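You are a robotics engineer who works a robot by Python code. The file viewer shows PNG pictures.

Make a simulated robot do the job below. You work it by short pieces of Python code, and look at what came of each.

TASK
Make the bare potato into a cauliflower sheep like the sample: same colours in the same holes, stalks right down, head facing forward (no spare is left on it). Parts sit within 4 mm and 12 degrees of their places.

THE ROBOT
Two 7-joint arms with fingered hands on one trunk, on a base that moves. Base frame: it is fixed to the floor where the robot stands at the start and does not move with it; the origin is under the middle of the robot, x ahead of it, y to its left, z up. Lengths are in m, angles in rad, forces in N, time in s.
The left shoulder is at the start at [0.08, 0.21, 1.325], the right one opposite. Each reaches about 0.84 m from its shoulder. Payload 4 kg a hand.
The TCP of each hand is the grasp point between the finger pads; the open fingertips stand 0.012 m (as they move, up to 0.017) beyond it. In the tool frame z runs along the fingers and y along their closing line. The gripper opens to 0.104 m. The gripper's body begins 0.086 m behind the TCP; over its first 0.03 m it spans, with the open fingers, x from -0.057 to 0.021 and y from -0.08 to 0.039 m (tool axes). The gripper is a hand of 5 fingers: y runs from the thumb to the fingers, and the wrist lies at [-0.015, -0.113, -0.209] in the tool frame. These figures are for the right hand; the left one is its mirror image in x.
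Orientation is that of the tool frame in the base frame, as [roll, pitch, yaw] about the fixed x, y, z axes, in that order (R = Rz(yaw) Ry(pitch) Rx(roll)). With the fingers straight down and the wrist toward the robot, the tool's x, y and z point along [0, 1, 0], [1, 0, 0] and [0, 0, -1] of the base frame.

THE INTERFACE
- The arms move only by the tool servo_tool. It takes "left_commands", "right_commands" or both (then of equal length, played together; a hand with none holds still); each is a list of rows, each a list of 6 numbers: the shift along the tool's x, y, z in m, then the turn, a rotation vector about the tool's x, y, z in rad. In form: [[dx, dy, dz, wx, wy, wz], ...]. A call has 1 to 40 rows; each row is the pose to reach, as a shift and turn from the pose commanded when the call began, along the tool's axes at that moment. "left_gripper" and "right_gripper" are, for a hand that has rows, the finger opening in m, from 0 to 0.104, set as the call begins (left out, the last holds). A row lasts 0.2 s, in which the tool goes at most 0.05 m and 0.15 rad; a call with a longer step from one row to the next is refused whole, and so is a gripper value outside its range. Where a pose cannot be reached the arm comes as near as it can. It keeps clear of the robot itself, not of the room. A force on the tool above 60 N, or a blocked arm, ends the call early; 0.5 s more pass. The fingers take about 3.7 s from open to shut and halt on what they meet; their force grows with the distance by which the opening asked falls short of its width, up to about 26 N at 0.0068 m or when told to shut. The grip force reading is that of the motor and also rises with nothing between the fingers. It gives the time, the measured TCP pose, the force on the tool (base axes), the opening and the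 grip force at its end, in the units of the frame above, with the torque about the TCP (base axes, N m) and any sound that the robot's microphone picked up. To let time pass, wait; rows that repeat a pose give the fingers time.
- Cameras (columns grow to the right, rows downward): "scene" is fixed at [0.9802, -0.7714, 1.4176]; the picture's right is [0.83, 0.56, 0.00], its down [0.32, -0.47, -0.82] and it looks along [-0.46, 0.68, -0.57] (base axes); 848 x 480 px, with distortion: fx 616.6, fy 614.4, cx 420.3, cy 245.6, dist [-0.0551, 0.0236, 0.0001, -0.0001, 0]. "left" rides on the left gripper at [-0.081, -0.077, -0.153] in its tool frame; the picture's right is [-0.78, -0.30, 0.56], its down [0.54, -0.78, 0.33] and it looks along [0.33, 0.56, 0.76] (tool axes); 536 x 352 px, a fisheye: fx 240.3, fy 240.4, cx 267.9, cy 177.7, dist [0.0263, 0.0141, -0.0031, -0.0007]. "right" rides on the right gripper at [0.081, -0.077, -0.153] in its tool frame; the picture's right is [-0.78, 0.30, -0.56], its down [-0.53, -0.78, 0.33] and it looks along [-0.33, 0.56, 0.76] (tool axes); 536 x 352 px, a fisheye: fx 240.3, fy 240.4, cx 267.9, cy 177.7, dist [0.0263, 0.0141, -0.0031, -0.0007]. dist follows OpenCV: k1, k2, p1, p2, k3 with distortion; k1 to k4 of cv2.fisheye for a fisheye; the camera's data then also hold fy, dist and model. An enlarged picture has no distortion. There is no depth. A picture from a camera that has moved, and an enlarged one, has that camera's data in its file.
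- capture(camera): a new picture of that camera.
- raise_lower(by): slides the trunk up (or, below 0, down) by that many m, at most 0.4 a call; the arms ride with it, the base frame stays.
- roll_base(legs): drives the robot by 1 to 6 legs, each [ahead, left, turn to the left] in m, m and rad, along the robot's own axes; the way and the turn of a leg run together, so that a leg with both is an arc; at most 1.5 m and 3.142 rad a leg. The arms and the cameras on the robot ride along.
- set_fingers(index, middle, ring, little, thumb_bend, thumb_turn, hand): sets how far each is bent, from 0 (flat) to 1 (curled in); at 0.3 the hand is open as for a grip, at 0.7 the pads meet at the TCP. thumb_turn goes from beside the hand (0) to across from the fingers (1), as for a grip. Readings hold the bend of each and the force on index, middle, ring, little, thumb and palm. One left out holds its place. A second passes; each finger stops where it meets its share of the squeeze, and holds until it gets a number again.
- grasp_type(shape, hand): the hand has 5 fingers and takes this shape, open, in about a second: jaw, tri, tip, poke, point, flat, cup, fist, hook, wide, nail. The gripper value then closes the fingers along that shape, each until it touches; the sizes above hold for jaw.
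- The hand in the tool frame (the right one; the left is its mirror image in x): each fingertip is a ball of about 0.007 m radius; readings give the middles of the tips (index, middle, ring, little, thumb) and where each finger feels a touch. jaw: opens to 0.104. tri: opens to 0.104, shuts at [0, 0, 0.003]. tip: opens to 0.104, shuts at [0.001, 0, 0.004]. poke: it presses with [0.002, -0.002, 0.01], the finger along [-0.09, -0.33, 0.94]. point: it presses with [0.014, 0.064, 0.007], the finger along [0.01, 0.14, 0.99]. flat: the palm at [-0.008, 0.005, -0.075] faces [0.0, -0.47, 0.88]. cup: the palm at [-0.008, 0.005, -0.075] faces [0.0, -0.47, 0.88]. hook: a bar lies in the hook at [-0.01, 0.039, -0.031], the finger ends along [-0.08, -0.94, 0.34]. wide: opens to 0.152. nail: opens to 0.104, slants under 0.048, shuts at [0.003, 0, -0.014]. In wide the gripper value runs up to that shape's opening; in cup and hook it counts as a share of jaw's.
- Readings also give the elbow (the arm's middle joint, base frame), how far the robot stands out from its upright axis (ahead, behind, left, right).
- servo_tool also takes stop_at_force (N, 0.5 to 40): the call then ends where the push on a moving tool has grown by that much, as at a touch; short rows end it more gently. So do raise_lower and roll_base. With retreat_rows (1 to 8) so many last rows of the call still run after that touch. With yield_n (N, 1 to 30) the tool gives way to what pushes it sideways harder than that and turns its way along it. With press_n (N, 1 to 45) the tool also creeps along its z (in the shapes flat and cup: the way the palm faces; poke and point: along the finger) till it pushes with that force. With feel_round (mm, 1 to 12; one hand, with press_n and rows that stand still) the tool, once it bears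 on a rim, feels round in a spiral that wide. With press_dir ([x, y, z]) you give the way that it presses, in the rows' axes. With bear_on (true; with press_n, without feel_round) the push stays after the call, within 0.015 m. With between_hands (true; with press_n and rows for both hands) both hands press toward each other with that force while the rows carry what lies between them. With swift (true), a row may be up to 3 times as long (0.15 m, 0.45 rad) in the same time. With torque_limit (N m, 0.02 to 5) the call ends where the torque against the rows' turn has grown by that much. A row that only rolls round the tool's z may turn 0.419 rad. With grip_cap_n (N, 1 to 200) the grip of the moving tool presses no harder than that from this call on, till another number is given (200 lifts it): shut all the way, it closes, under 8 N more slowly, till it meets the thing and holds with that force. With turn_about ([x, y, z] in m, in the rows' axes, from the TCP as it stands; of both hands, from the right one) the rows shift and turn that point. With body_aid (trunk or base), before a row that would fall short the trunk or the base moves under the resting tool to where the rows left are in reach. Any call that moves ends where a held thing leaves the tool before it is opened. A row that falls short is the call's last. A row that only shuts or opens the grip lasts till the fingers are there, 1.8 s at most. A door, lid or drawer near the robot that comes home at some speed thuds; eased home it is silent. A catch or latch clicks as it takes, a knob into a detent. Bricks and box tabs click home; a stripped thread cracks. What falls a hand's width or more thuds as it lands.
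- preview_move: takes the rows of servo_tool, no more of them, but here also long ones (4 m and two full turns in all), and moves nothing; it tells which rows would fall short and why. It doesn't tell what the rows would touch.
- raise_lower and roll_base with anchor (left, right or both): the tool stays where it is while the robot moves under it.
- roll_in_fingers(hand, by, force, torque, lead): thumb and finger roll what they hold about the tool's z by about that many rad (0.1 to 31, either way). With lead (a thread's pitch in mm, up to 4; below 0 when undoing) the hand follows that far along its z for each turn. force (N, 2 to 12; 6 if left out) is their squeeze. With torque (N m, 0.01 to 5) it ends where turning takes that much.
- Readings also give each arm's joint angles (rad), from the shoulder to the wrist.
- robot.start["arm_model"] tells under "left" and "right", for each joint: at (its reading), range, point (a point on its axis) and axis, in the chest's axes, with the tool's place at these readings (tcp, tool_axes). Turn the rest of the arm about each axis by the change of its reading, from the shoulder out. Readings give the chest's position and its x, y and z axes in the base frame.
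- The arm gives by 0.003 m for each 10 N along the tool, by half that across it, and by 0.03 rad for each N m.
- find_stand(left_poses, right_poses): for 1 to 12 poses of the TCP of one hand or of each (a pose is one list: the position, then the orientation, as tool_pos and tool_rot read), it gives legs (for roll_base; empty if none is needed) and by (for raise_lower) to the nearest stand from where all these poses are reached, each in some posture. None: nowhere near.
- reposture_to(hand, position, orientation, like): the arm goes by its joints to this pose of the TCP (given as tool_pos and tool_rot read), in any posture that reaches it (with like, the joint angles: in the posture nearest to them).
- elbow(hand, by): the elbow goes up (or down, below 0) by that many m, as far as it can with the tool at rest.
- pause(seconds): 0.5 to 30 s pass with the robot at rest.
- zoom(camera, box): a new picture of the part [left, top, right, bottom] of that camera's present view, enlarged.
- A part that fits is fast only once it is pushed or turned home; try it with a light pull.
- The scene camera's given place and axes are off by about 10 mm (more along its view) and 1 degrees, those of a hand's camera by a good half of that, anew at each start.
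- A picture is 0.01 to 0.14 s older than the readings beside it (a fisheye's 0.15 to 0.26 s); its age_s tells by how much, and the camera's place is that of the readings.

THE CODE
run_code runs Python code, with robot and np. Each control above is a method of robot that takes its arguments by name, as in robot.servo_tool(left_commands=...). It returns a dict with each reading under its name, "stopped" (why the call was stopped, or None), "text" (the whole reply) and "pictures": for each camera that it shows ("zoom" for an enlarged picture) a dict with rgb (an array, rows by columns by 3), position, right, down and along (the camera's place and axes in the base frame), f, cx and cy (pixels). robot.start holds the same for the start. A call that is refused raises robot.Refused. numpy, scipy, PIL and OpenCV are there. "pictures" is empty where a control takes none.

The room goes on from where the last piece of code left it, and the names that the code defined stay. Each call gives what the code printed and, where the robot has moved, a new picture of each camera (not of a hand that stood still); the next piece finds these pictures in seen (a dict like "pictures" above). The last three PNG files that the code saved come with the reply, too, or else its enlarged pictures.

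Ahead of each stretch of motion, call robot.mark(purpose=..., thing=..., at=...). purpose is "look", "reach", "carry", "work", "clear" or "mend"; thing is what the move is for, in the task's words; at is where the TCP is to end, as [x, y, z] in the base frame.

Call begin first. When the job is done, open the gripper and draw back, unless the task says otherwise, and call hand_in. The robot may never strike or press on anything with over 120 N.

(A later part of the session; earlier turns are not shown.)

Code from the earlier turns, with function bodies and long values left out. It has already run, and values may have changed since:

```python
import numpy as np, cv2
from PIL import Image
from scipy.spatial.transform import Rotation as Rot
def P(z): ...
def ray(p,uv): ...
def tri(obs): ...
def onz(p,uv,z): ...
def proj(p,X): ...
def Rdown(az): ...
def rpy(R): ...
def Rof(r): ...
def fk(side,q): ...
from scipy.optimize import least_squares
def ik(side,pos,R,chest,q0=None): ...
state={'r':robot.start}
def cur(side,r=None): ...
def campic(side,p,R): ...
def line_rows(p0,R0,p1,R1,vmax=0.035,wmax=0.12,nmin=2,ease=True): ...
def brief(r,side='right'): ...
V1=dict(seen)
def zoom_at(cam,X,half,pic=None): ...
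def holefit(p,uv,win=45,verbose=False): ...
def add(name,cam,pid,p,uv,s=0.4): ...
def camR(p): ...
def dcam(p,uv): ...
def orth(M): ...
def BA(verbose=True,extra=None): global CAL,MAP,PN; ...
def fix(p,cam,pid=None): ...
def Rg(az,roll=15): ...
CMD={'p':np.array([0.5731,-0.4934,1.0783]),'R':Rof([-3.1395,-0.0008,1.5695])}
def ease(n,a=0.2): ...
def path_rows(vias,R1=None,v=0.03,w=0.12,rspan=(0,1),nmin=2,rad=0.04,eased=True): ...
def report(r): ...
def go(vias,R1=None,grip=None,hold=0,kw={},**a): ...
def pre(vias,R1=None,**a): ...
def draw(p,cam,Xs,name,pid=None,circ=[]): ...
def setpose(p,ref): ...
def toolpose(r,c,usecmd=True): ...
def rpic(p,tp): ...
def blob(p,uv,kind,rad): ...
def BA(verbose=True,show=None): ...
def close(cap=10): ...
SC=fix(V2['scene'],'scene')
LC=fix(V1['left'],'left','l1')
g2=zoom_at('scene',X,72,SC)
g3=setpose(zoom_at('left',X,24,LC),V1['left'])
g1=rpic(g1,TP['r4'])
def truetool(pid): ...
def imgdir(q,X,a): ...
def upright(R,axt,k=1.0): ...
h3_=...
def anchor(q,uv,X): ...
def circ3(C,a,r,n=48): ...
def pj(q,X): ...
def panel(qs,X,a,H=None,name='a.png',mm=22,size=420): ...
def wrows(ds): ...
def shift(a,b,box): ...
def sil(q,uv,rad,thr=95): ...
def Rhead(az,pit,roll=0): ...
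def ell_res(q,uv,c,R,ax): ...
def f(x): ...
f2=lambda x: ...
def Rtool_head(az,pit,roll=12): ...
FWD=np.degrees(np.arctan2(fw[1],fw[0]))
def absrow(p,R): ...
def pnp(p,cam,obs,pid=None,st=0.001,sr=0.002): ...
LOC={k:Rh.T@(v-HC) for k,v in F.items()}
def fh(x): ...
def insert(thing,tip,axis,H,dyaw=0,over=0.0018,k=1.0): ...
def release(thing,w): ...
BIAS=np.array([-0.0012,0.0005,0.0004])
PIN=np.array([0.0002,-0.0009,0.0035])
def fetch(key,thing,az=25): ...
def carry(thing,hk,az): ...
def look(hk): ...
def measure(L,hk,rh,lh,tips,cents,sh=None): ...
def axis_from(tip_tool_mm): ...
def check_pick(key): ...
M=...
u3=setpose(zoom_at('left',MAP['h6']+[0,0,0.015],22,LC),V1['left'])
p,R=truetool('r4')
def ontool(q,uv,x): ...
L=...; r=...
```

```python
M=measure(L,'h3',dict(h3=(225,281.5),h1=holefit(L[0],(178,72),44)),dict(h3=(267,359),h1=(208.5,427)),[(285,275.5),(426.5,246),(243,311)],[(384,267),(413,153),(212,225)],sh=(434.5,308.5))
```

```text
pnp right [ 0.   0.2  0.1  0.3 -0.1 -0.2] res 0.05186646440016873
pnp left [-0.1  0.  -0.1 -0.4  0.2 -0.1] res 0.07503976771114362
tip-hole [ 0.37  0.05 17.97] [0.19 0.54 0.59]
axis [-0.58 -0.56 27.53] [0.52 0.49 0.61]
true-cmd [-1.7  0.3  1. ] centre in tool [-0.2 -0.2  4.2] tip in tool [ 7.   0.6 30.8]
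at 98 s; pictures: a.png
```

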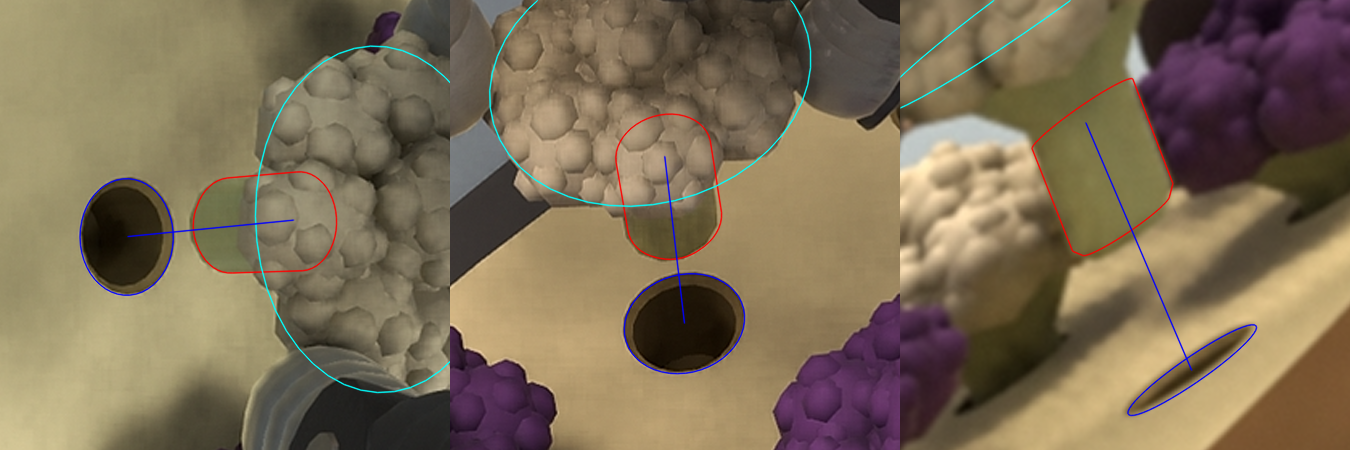

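```python
r=insert('white floret',M[0]+[0,0,-0.0005],M[1],M[2],k=0.8)
v3=setpose(zoom_at('left',M[2]+[0,0,0.015],22,LC),V1['left'])
v1=robot.zoom(camera='right',box=[180,160,290,270])['pictures']['zoom']
v2=zoom_at('scene',M[2]+[0,0,0.015],72,SC)
```

```text
t 100.2 stopped None
   tool_pos [0.6446, -0.4608, 0.8671]
   tool_rot [-3.122, 0.27, 2.256]
   force [0.6, 0.0, 4.4]
   ft_torque [-0.05, 0.0, -0.01]
   gripper_width 0.0321
   finger_force 12.0
   finger forces [10.9, 0.0, 0.0, 0.1, 11.2, 0.1]
   joint angles [0.164, -0.016, 0.363, 1.684, 0.532, -1.237, -1.367]
   read-cmd [-1.5 -0.3  4.  -1.9 -7.3 -0.5] tips [0.0002, 0.0224, 0.0038] [-0.0003, -0.0233, 0.0031]
   + right_touch [[0.0005, 0.0176, 0.0044], None, None, None, [0.0002, -0.019, 0.0016]]
   + right joints allow a turn about the tool's z of [4.538, -3.491]
at 100 s; pictures: scene, right, 193_zoom.png, 194_zoom.png, 195_zoom.png
```

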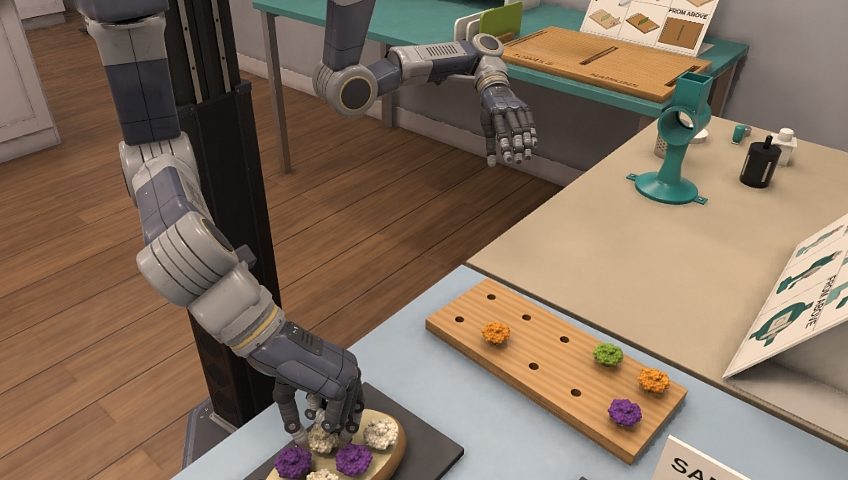

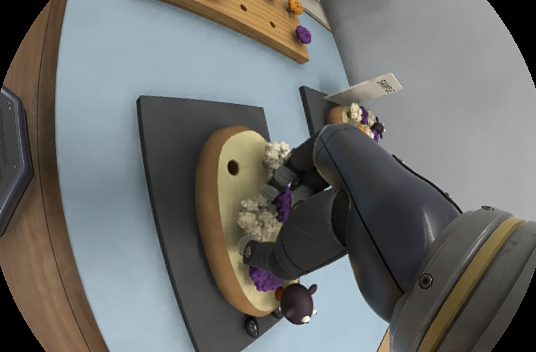

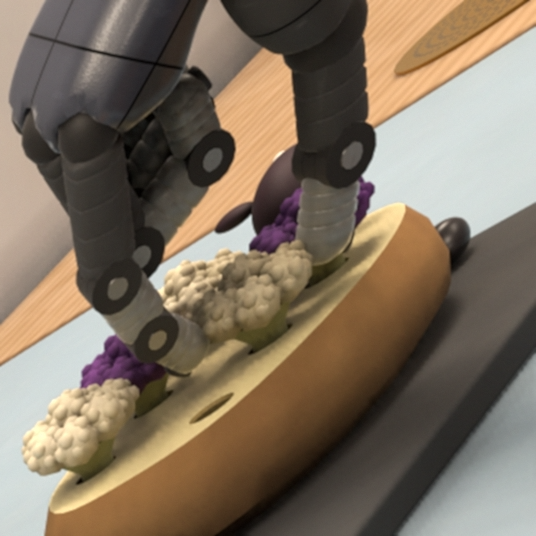

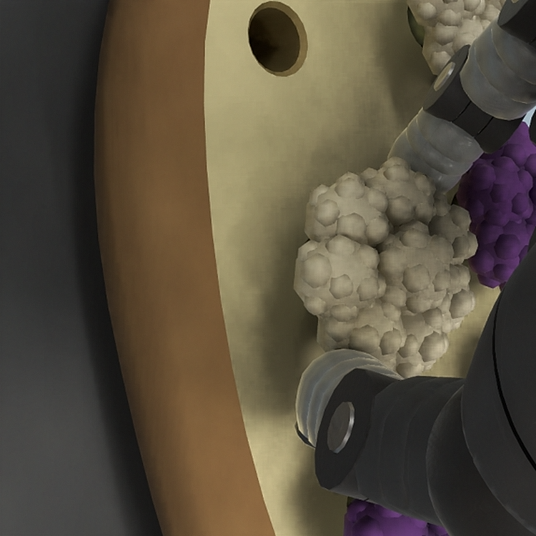

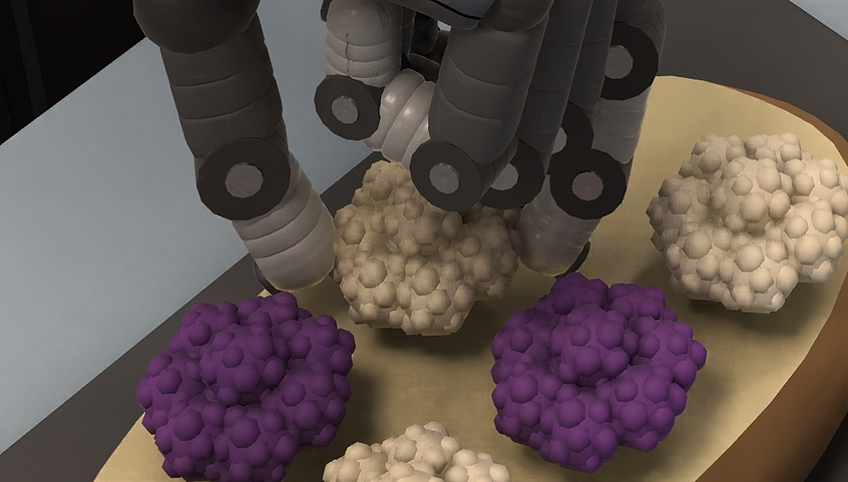

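```python
r=release('white floret',0.039)
R=Rg(36);c=MAP['o1'].copy();c[2]=0.8373;g=c-R@PIN-BIAS
vias=[CMD['p']+[0,0,0.06],g+[0,0,0.085],g]
if pre(vias,R,rspan=(0.1,0.85),v=0.036):
    robot.mark(purpose='reach',thing='orange floret',at=list(g))
    r=go(vias,R,grip=0.046,rspan=(0.1,0.85),v=0.034,rad=0.05)
check_pick('o1')
u3=setpose(zoom_at('left',MAP['h6']+[0,0,0.015],22,LC),V1['left']);Image.fromarray(u3['rgb']).save('a.png')
```

```text
t 102.0 stopped None
   tool_pos [0.6455, -0.4608, 0.8661]
   tool_rot [-3.121, 0.268, 2.257]
   force [0.0, 0.0, -0.2]
   ft_torque [0.02, 0.0, -0.04]
   gripper_width 0.0353
   finger_force 0.1
   finger forces [0.2, 0.0, 0.1, 0.1, 0.1, 0.0]
   joint angles [0.166, -0.012, 0.365, 1.684, 0.531, -1.244, -1.367]
   read-cmd [-0.6 -0.3  3.  -1.  -5.3  0.2] tips [0.0, 0.0249, 0.0043] [0.0007, -0.0271, 0.0026]
   + left_mean force [0.02, 0.06, -0.14]
   + right_mean force [0.14, 0.09, 0.96]
   + right joints allow a turn about the tool's z of [4.538, -1.571]
    
16 every row is in reach
right fingertips at the last pose, as now bent (base frame): [[0.727, -0.17, 0.837], [0.7, -0.18, 0.9], [0.707, -0.193, 0.911], [0.712, -0.201, 0.919], [0.685, -0.2, 0.838]]
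17 rows
t 105.8 stopped None
   tool_pos [0.7063, -0.1833, 0.8405]
   tool_rot [-3.141, 0.26, 2.2]
   force [-0.1, -0.6, 0.2]
   ft_torque [-0.01, 0.03, 0.01]
   gripper_width 0.0453
   finger_force 0.0
   finger forces [0.1, 0.1, 0.0, 0.1, 0.0, 0.1]
   joint angles [-0.342, 0.145, -0.12, 1.435, -0.112, -0.897, -0.213]
   read-cmd [-1.8  1.2  0.2  1.1  1.5  0.7] tips [-0.0003, 0.0304, 0.0043] [-0.0003, -0.0306, 0.0029]
   + right joints allow a turn about the tool's z of [2.443, -2.443]
    
0.026 0.204
at 106 s; pictures: scene, right, b.png, c.png, a.png
```

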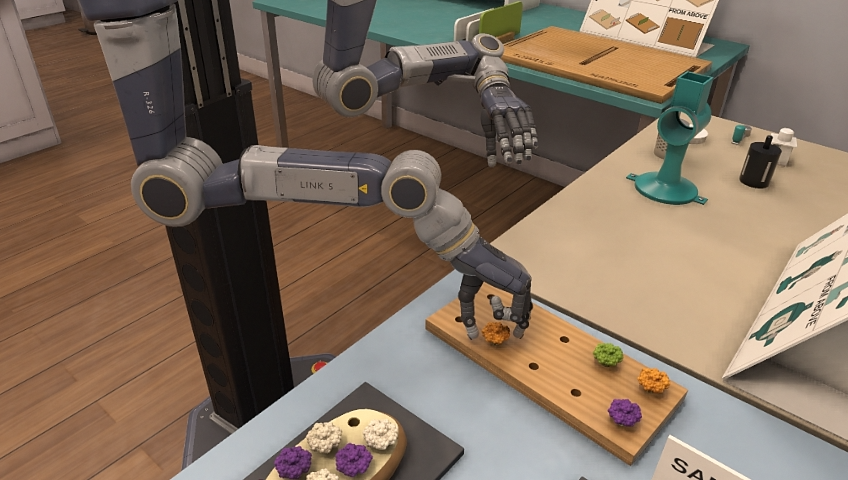

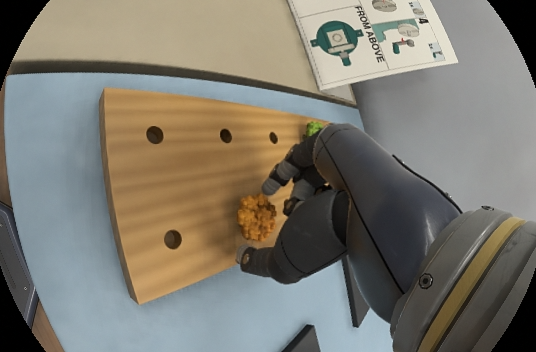

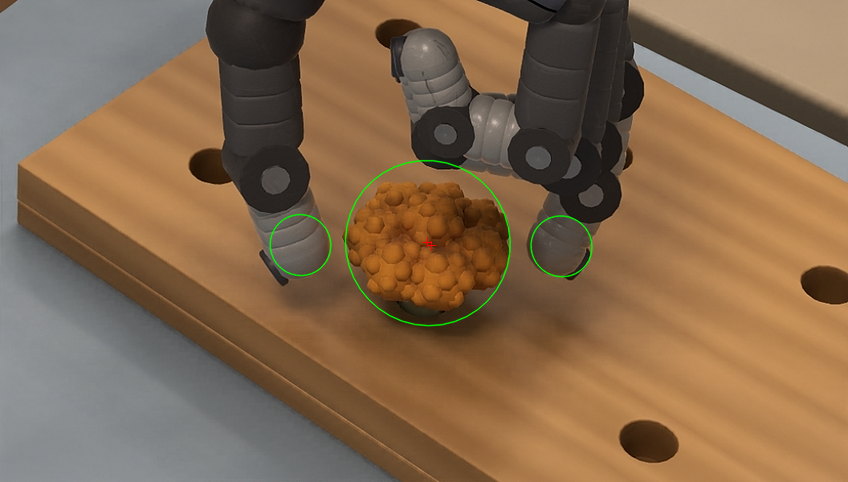

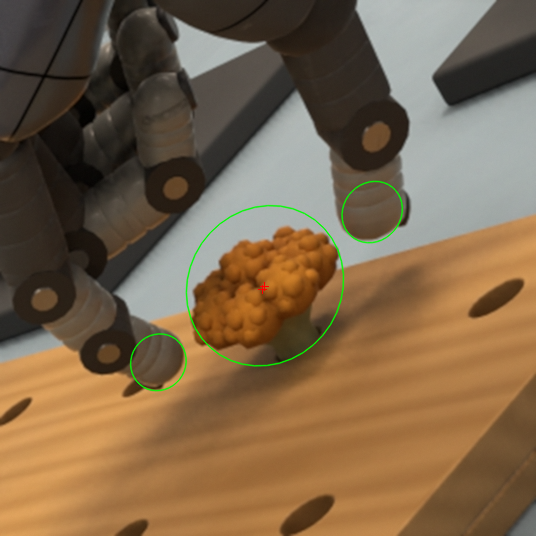

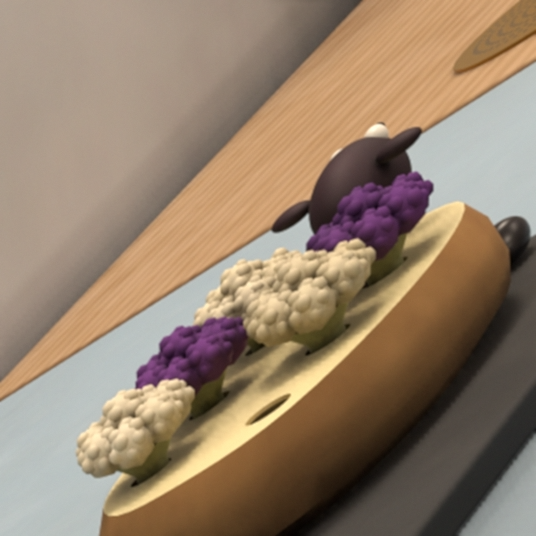

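```python
r=close(12)
if 0.029<r['right_gripper_width']<0.038:
    r=carry('orange floret','h1',39);L=look('h1')
```

```text
t 107.1 stopped None
   tool_pos [0.7064, -0.1832, 0.8408]
   tool_rot [3.139, 0.26, 2.202]
   force [0.0, -0.2, -0.9]
   ft_torque [0.01, -0.02, 0.02]
   gripper_width 0.0324
   finger_force 12.1
   finger forces [11.7, 0.1, 0.0, 0.0, 11.5, 0.0]
   joint angles [-0.342, 0.145, -0.12, 1.436, -0.112, -0.897, -0.213]
   read-cmd [-1.7  1.3  0.5  2.9 -1.   3.6] tips [0.0006, 0.0219, 0.0045] [-0.0001, -0.0234, 0.0029]
   + left_mean force [0.05, 0.19, -0.12]
   + right_mean force [0.34, 0.0, 0.26]
   + right_touch [[0.0009, 0.0182, 0.0037], None, None, None, [0.0001, -0.0194, 0.0035]]
   + right joints allow a turn about the tool's z of [2.443, -2.443]
    
14 every row is in reach
right fingertips at the last pose, as now bent (base frame): [[0.666, -0.404, 0.893], [0.643, -0.416, 0.949], [0.649, -0.429, 0.961], [0.655, -0.436, 0.969], [0.631, -0.433, 0.894]]
16 rows
t 110.5 stopped None
   tool_pos [0.6487, -0.4174, 0.8971]
   tool_rot [-3.139, 0.257, 2.256]
   force [0.0, 0.1, -0.1]
   ft_torque [0.02, 0.02, -0.01]
   gripper_width 0.0322
   finger_force 11.6
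   finger forces [11.4, 0.0, 0.1, 0.0, 11.5, 0.1]
   joint angles [0.117, -0.045, 0.269, 1.813, 0.478, -1.26, -1.183]
   read-cmd [-1.9  0.9  0.7  2.1  5.   3.9] tips [0.0006, 0.0219, 0.0045] [0.0012, -0.024, 0.0032]
   + left_mean force [0.06, -0.27, 0.03]
   + right_mean force [-0.29, 0.08, -0.43]
   + right_touch [[0.0014, 0.0181, 0.004], None, None, None, [0.0009, -0.0185, 0.0034]]
   + right joints allow a turn about the tool's z of [4.363, -1.396]
    
cam-cmd [-1.3  1.1  2.5  1.3  5.8  4.5]
pred hole [223.  284.9] tip [277.8 279.4]
pred hole [435.  309.8] tip [430.6 251.5]
pred hole [277.4 358.2] tip [254.6 307.4]
at 111 s; pictures: scene, right, 207_zoom.png, 208_zoom.png, 209_zoom.png
```

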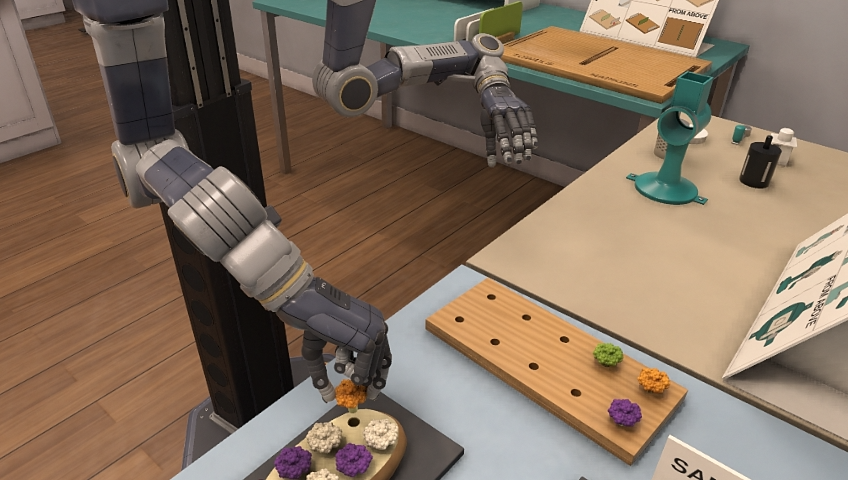

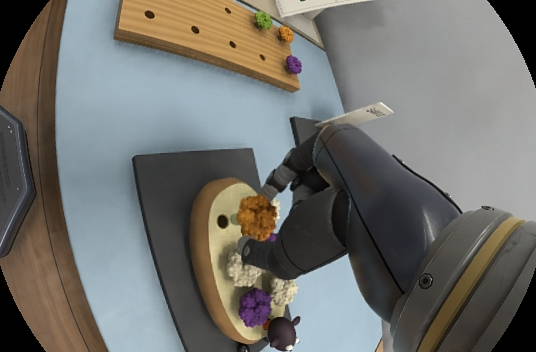

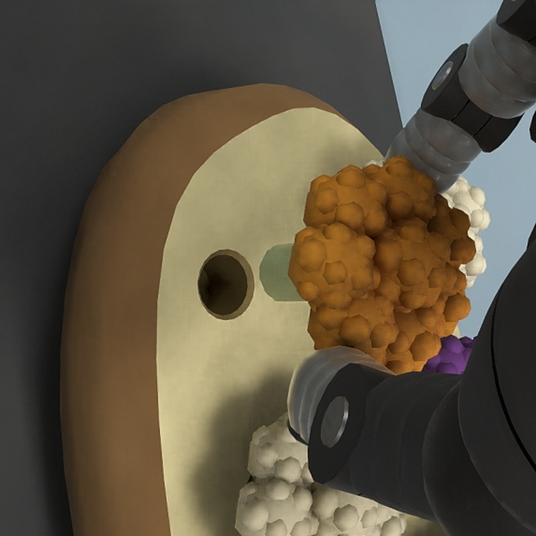

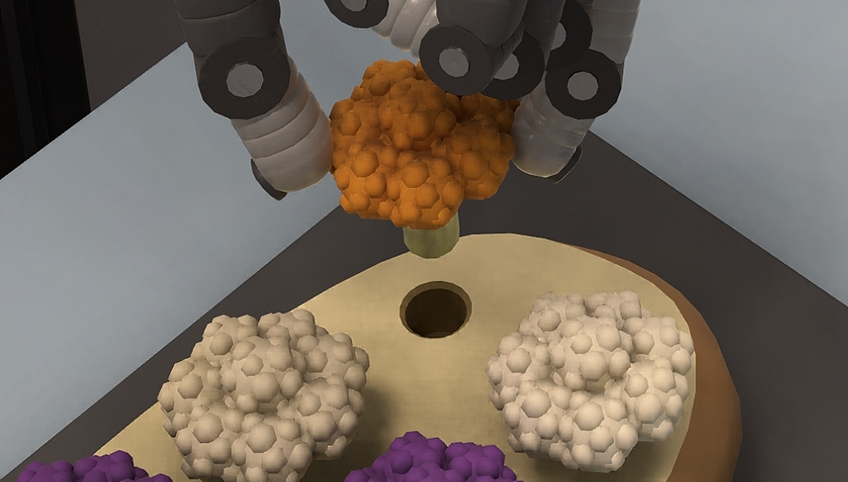

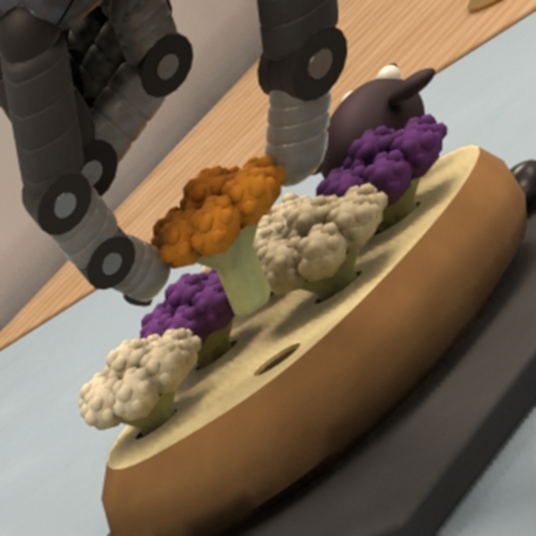

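```python
M=measure(L,'h1',dict(h1=(226,284.5)),dict(h1=(277.5,359.5)),[(281.5,273),(431,237),(254,306)],[(382,266),(423,145),(220,213)],sh=(435.5,309.5))
```

```text
pnp right [-0.4  0.1 -0.3  0.1  0.4 -0. ] res 0.010500022950943322
pnp left [-0.  -0.   0.1 -0.3 -0.1 -0.1] res 0.002442180307676845
tip-hole [-0.99  1.56 18.53] [0.3  0.31 0.39]
axis [-0.5  -0.9  27.55] [0.37 0.85 0.98]
true-cmd [-1.5  0.8  0.7] centre in tool [ 1.1 -1.   2.9] tip in tool [ 8.5  0.1 29.5]
at 111 s; pictures: a.png
```

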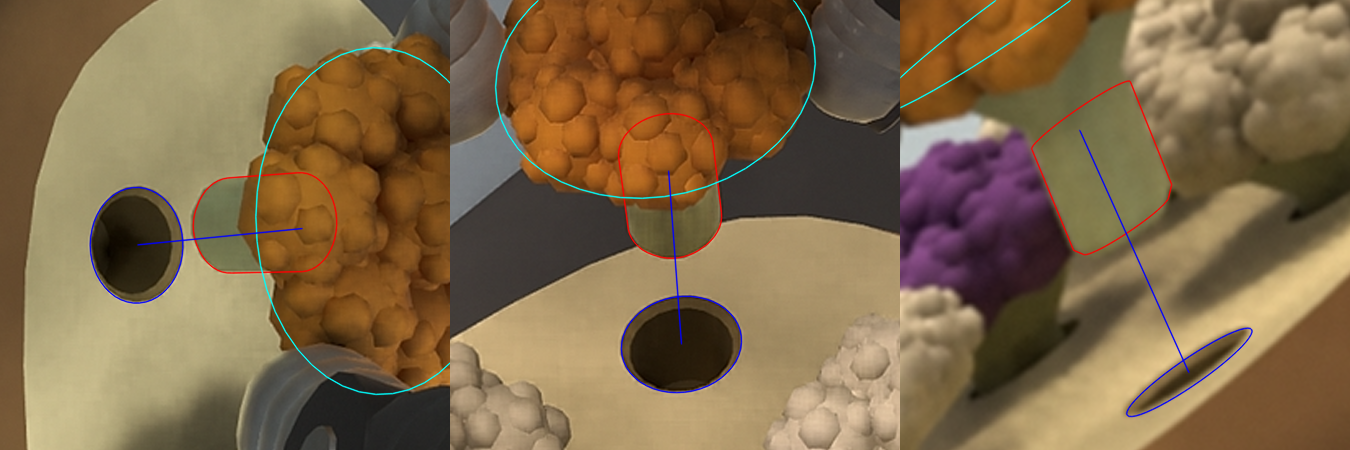

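```python
r=insert('orange floret',M[0]+[0,0,-0.0005],M[1],M[2],k=0.8)
v3=setpose(zoom_at('left',M[2]+[0,0,0.015],22,LC),V1['left'])
v2=zoom_at('scene',M[2]+[0,0,0.015],72,SC)
```

```text
t 112.6 stopped None
   tool_pos [0.6515, -0.4195, 0.866]
   tool_rot [-3.114, 0.274, 2.259]
   force [-1.1, 1.5, 3.8]
   ft_torque [-0.01, 0.05, 0.01]
   gripper_width 0.0303
   finger_force 12.2
   finger forces [11.3, 0.0, 0.1, 0.0, 12.3, 0.0]
   joint angles [0.105, -0.061, 0.255, 1.724, 0.459, -1.154, -1.211]
   read-cmd [-0.6 -0.4  3.5 -0.3 -1.5  0.2] tips [0.0006, 0.0219, 0.0045] [0.0012, -0.024, 0.0032]
   + right_touch [[0.0007, 0.0183, 0.0044], None, None, None, [0.0009, -0.0188, 0.003]]
   + right joints allow a turn about the tool's z of [4.189, -1.745]
at 113 s; pictures: scene, right, 212_zoom.png, 213_zoom.png
```

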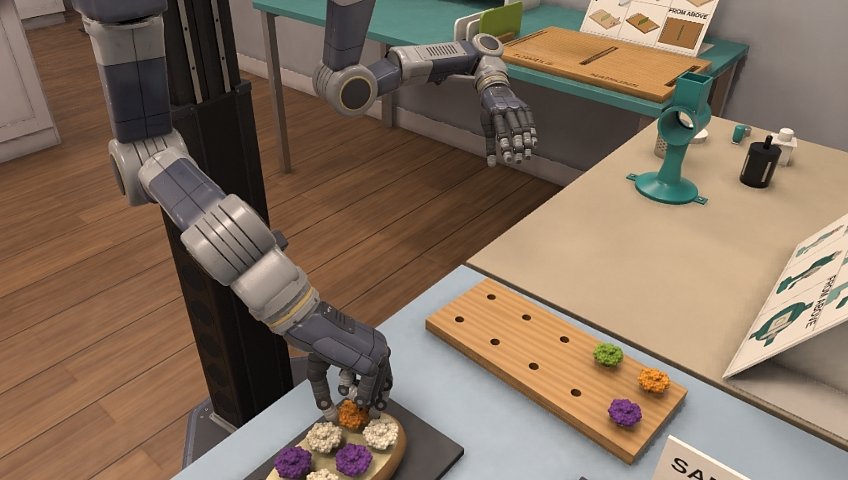

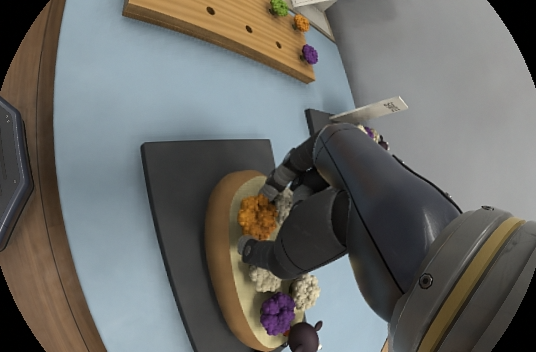

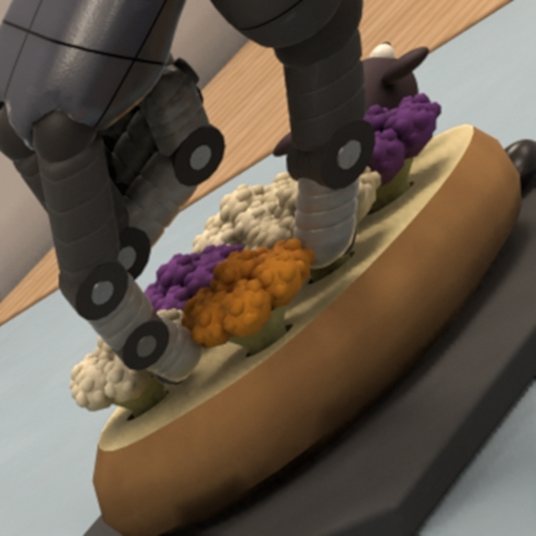

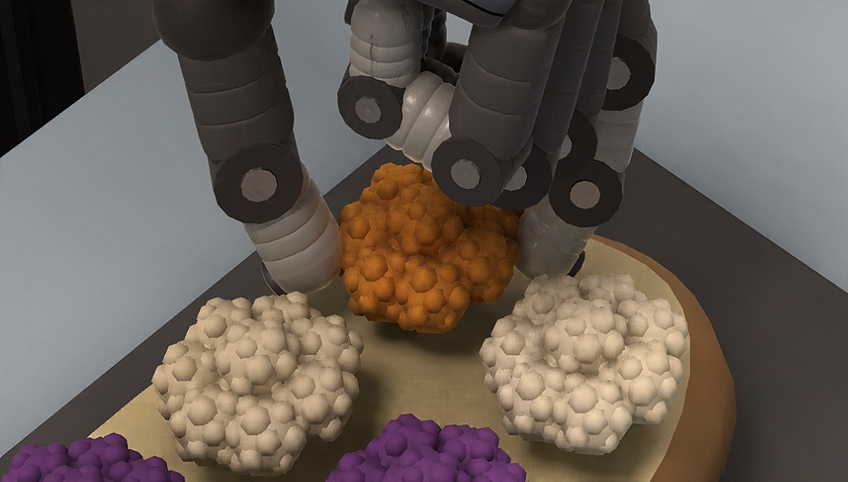

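```python
Rf=Rg(12,0);pf=np.array([0.595,-0.505,1.02])
c=campic('right',pf,Rf);print([proj(c,MAP[k]+[0,0,.02]).round() for k in ('h1','h2','h6','h7','s_head')])
r=release('orange floret',0.040)
vias=[CMD['p']+[0,0,0.07],pf]
if pre(vias,Rf,rspan=(0.2,1)):
    robot.mark(purpose='clear',thing='cauliflower sheep',at=list(pf))
    r=go(vias,Rf,grip=0.09,rspan=(0.2,1),v=0.028)
```

```text
[array([179., 170.]), array([200., 154.]), array([239., 198.]), array([247., 226.]), array([300.,  61.])]
t 115.2 stopped None
   tool_pos [0.6513, -0.4197, 0.8661]
   tool_rot [-3.112, 0.275, 2.26]
   force [0.2, 1.0, 0.0]
   ft_torque [0.01, -0.03, 0.02]
   gripper_width 0.0384
   finger_force 0.0
   finger forces [0.0, 0.2, 0.0, 0.0, 0.0, 0.0]
   joint angles [0.105, -0.061, 0.255, 1.726, 0.457, -1.155, -1.21]
   read-cmd [-0.8 -0.6  3.6 -2.3 -0.7  0.7] tips [-0.0005, 0.0264, 0.0041] [0.0006, -0.0275, 0.0028]
   + left_mean force [-0.21, 0.05, 0.39]
   + right_mean force [-0.41, 0.15, 0.39]
   + right joints allow a turn about the tool's z of [4.189, -1.745]
    
10 every row is in reach
right fingertips at the last pose, as now bent (base frame): [[0.62, -0.499, 1.016], [0.591, -0.514, 1.07], [0.593, -0.53, 1.079], [0.594, -0.542, 1.085], [0.566, -0.509, 1.017]]
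10 rows
t 118.0 stopped None
   tool_pos [0.5925, -0.5061, 1.0204]
   tool_rot [-3.141, 0.005, 1.781]
   force [0.4, -1.3, 0.3]
   ft_torque [0.0, 0.0, -0.03]
   gripper_width 0.09
   finger_force 0.1
   finger forces [0.0, 0.0, 0.0, 0.0, 0.1, 0.0]
   joint angles [0.353, 0.222, 0.473, 2.049, 0.466, -1.859, -0.824]
   read-cmd [-2.5 -1.1  0.4 -5.  -0.5  0.8] tips [-0.0001, 0.0516, 0.004] [0.0002, -0.0528, 0.0029]
   + right joints allow a turn about the tool's z of [4.538, -0.349]
at 118 s; pictures: scene, right
```

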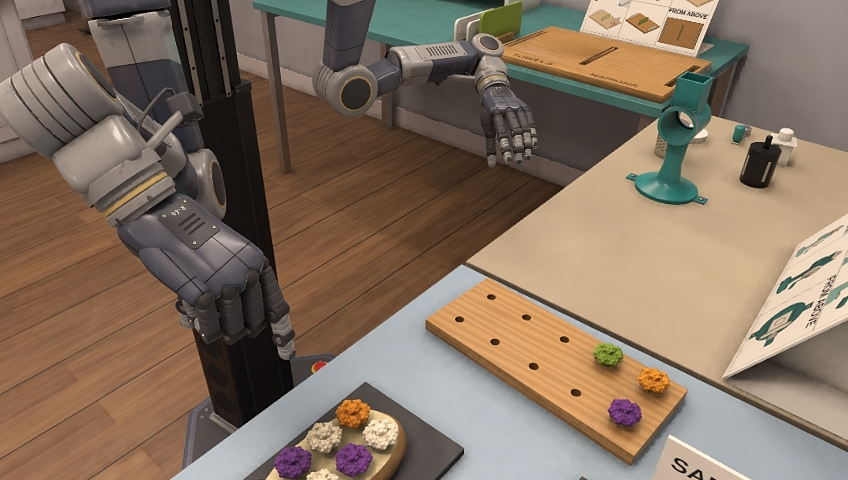

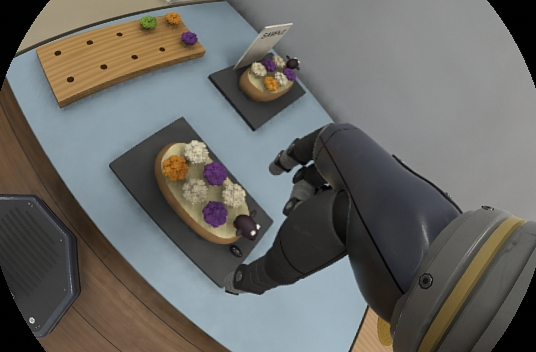

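```python
y1=robot.zoom(camera='right',box=[145,130,275,260])['pictures']['zoom'];tp=toolpose(state['r'],y1);y1=rpic(y1,tp)
y2=rpic(robot.zoom(camera='right',box=[235,38,310,113]),tp)
y3=setpose(zoom_at('left',MAP['h3']+[0.01,0,0.015],22,LC),V1['left'])
y4=rpic(robot.zoom(camera='right',box=[100,105,290,295]),tp)
Image.fromarray(np.hstack([y1['rgb'],y2['rgb']])).save('a.png');Image.fromarray(y3['rgb']).save('b.png');Image.fromarray(y4['rgb']).save('c.png')
```

```text
cam-cmd [-1.1 -0.5  0.6 -3.8  0.7  1.6]
at 118 s; pictures: a.png, b.png, c.png
```

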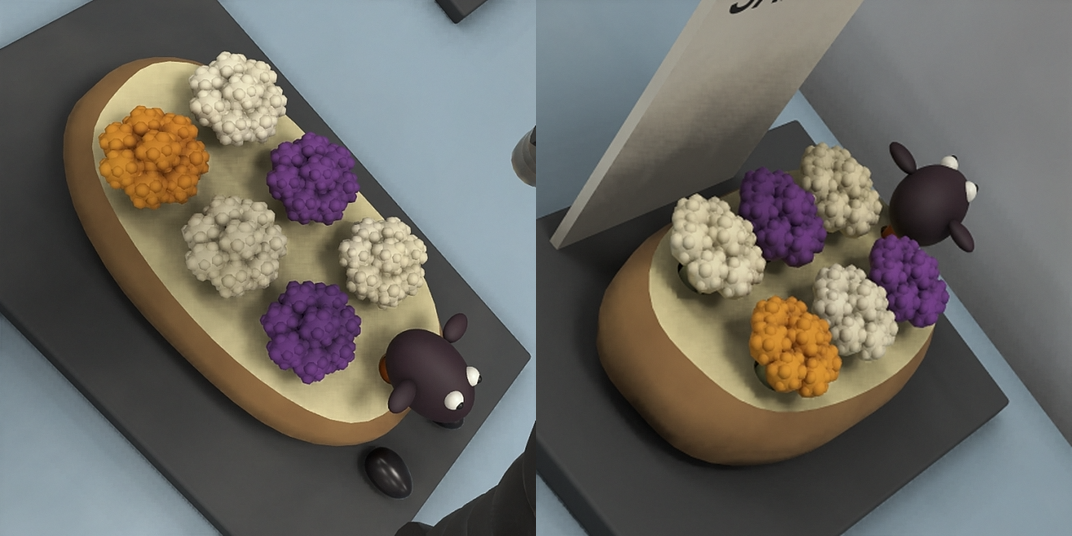

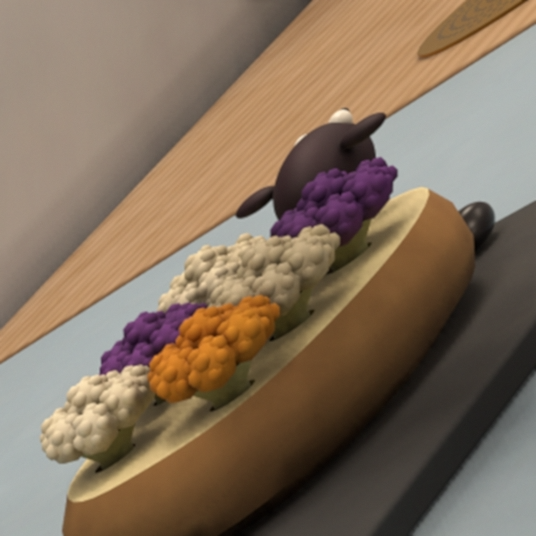

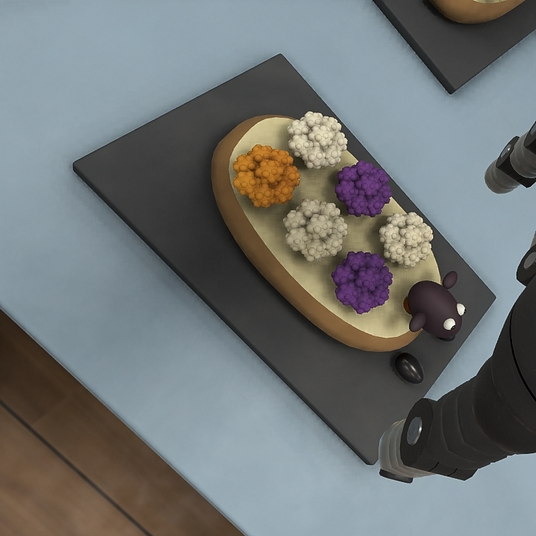

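```python
_,n=pnp(y4,'right',dict(slate1=(73,162),slate2=(280,53),slate3=(496,297),ss1=(451,89)),st=0.003,sr=0.01)
qr=fix(y1,'right',n);ql=fix(y3,'left','l1')
y5=fix(robot.zoom(camera='scene',box=[262,392,417,480])['pictures']['zoom'],'scene')
for k,a,b in (('h1',(154,157),(214,348)),('h2',(238,98),(97,413)),('h3',(235,245),(272,270)),('h4',(313,178),(155,345)),('h5',(311,331),(335,207)),('h6',(384,262),(213,279))):
    X,e=tri([(qr,a),(ql,b)]);print(k,((X-MAP[k])*1000).round(1),np.round(np.array(e)*1000,1))
ob=[(qr,'eyeR',(454,400)),(qr,'eyeL',(472,377)),(qr,'earR',(402,397)),(qr,'earL',(455,328)),(qr,'c',(430,376)),(ql,'earR',(364,130)),(ql,'earL',(257,201)),(ql,'c',(324,175)),(ql,'eyeR',(340,121))]
def fh(x):
    R=Rhead(*x[3:6]);return np.concatenate([np.cross(x[:3]+R@LOC[k]-q['position'],ray(q,uv)[1])/5e-4 for q,k,uv in ob])
s=least_squares(fh,np.r_[MAP['h7']+[0,-.006,.017],FWD,0,0],x_scale=[1e-3]*3+[1]*3)
print('head centre - hole',((s.x[:3]-MAP['h7'])*1000).round(1),'yaw err',s.x[3]-FWD,'pitch, roll',s.x[4:],np.abs(s.fun).max())
print('stalk tip - hole',((s.x[:3]+Rhead(*s.x[3:])@[-0.0067,0,-0.0315]-MAP['h7'])*1000).round(1))
```

```text
pnp right [ -5.7   3.7  -3.2  -7.9 -16.   -0.5] res 0.20235163718065888
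h1 [-0.9  0.3 15.7] [0.3 0.3]
h2 [-1.4  0.5 16. ] [0.4 0.4]
h3 [-1.8  1.  18.3] [0.8 0.8]
h4 [-1.   0.9 16.8] [0.1 0.1]
h5 [-2.4  1.7 16.7] [0.4 0.4]
h6 [-1.7  0.1 16.8] [0.8 0.8]
head centre - hole [-1.2 -8.3 18.1] yaw err 1.5424444244375053 pitch, roll [ 6.7195 -1.8536] 1.9956811601973268
stalk tip - hole [ -1.4   2.1 -12.3]
at 118 s; pictures: 223_zoom.png
```

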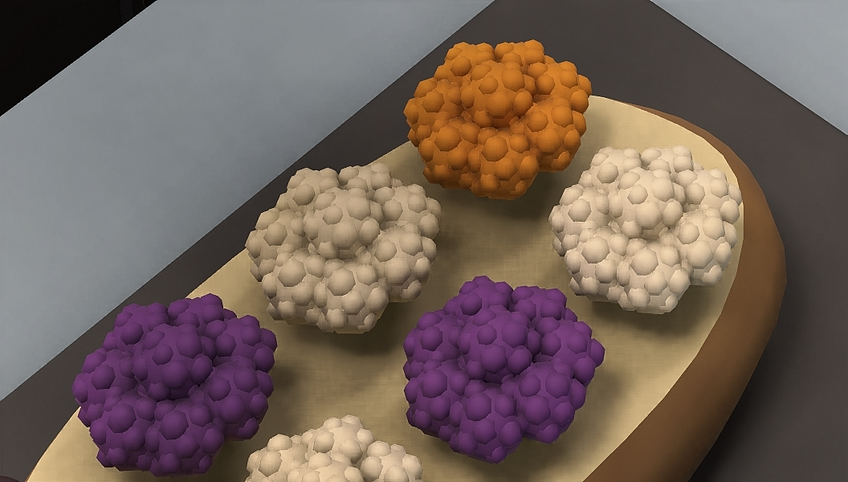

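```python
r=robot.pause(seconds=0.5);state['r']=r
y1=robot.zoom(camera='right',box=[145,130,275,260])['pictures']['zoom'];tp=toolpose(r,y1);y1=rpic(y1,tp)
y4=rpic(robot.zoom(camera='right',box=[100,105,290,295]),tp)
y3=setpose(zoom_at('left',MAP['h2']+[0,0,0.02],22,LC),V1['left'])
y6=setpose(zoom_at('left',MAP['s_o'],18,LC),V1['left'])
print('left view shift',shift(h3_,y3,(200,420,330,520)))
qs_=y5
for k,uv,kind in (('h1',(497,119),'o'),('h2',(646,229),'w'),('h4',(504,369),'p'),('h5',(175,385),'p')):
    b=blob(qs_,uv,kind,112);o,d=ray(qs_,b);H=MAP[k];t=((H-o)[:2]@d[:2])/(d[:2]@d[:2]);print(k,((o+t*d-H)*1000).round(1))
def level(q,X,mm=40,size=536):
    d=X-q['position'];d/=np.linalg.norm(d);a=np.cross(d,[0,0,1]);a/=np.linalg.norm(a)
    g=np.linspace(-mm,mm,size)*1e-3;U,V=np.meshgrid(g,-g);uv=pj(q,X+U.reshape(-1,1)*a+V.reshape(-1,1)*np.array([0,0,1.])).reshape(size,size,2).astype(np.float32)
    return cv2.remap(q['rgb'],uv[...,0],uv[...,1],cv2.INTER_CUBIC)
Image.fromarray(np.hstack([level(fix(y3,'left','l1'),MAP['h1']+[0,0,.008],25),level(fix(y6,'left','l1'),np.r_[MAP['s_o'][:2],0.856],25)])).save('a.png')
draw(y4,'right',[MAP[k] for k in ('slate1','slate2','slate3','ss1')]+[MAP['h%d'%i]+[0,0,.014] for i in range(1,7)],'b.png')
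draw(y1,'right',[MAP['h%d'%i]+[0,0,.014] for i in range(1,7)],'c.png')
```

```text
cam-cmd [-1.1 -0.4  0.5 -4.   0.7  1.8]
left view shift (array([-0.1998, -0.2533]), np.float32(0.9981922))
o [497 119] [497.5 118. ] [159. 189.]
h1 [-0.2 -0.2 14.3]
w [646 229] [649.  220.1] [189. 202.]
h2 [-0.1 -0.  17. ]
p [504 369] [498.7 367.9] [181. 204.]
h4 [ 0.2  0.2 14.1]
p [175 385] [174.9 384.6] [177. 215.]
h5 [-0.3 -0.4 15.4]
at 119 s; pictures: scene, a.png, b.png, c.png
```

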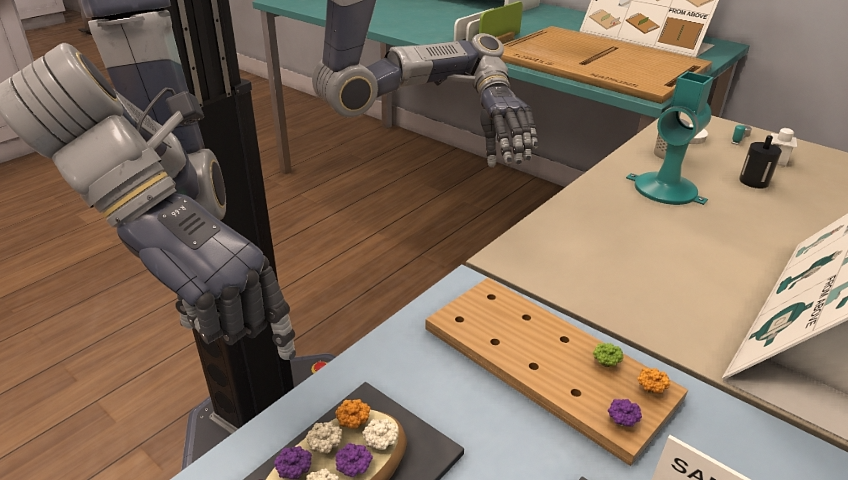

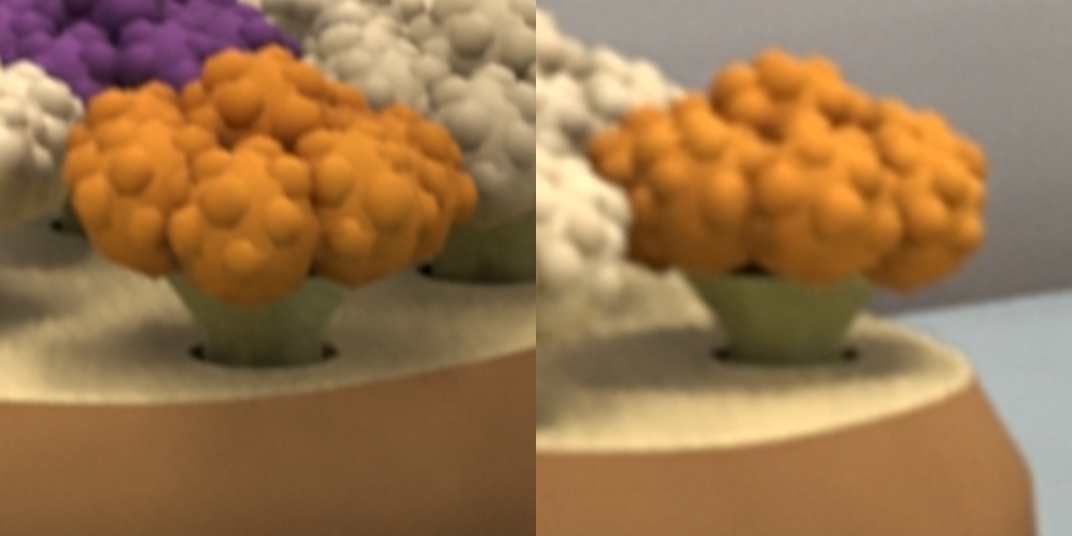

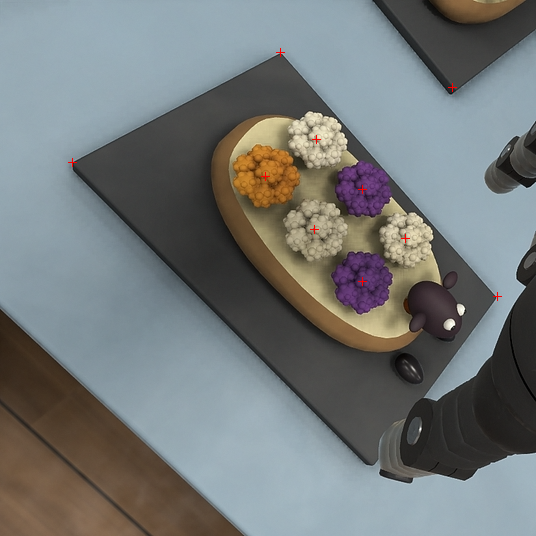

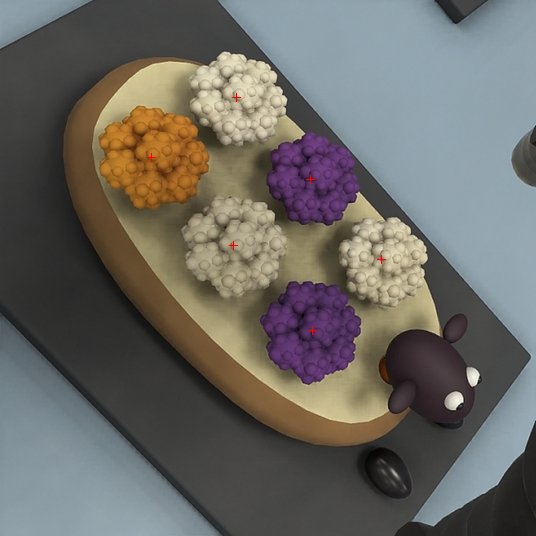

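```python
qr=fix(y1,'right')
ob=[(qr,k,uv) for _,k,uv in ob[:5]]+ob[5:]
s=least_squares(fh,np.r_[MAP['h7']+[0,-.006,.017],FWD,0,0],x_scale=[1e-3]*3+[1]*3)
ideal=MAP['h7']+[0,0,-0.014]-Rhead(FWD,0)@np.array([-0.0067,0,-0.0315])
print('centre error mm',((s.x[:3]-ideal)*1000).round(1),'yaw err',s.x[3]-FWD,'pitch, roll',s.x[4:],np.abs(s.fun).max())
print('stalk tip - hole',((s.x[:3]+Rhead(*s.x[3:])@[-0.0067,0,-0.0315]-MAP['h7'])*1000).round(1))
print('total angle',np.degrees(Rot.from_matrix(Rhead(*s.x[3:])@Rhead(FWD,0).T).magnitude()))
```

```text
centre error mm [ 0.2 -2.8  0.5] yaw err 1.7590201847514209 pitch, roll [ 6.7007 -2.0272] 1.4721586379989882
stalk tip - hole [ -0.8   0.9 -12.5]
total angle 7.246503648611798
at 119 s; pictures: none, as the robot has not moved
```

Request:
hand_in()

```text
Handed in.
```

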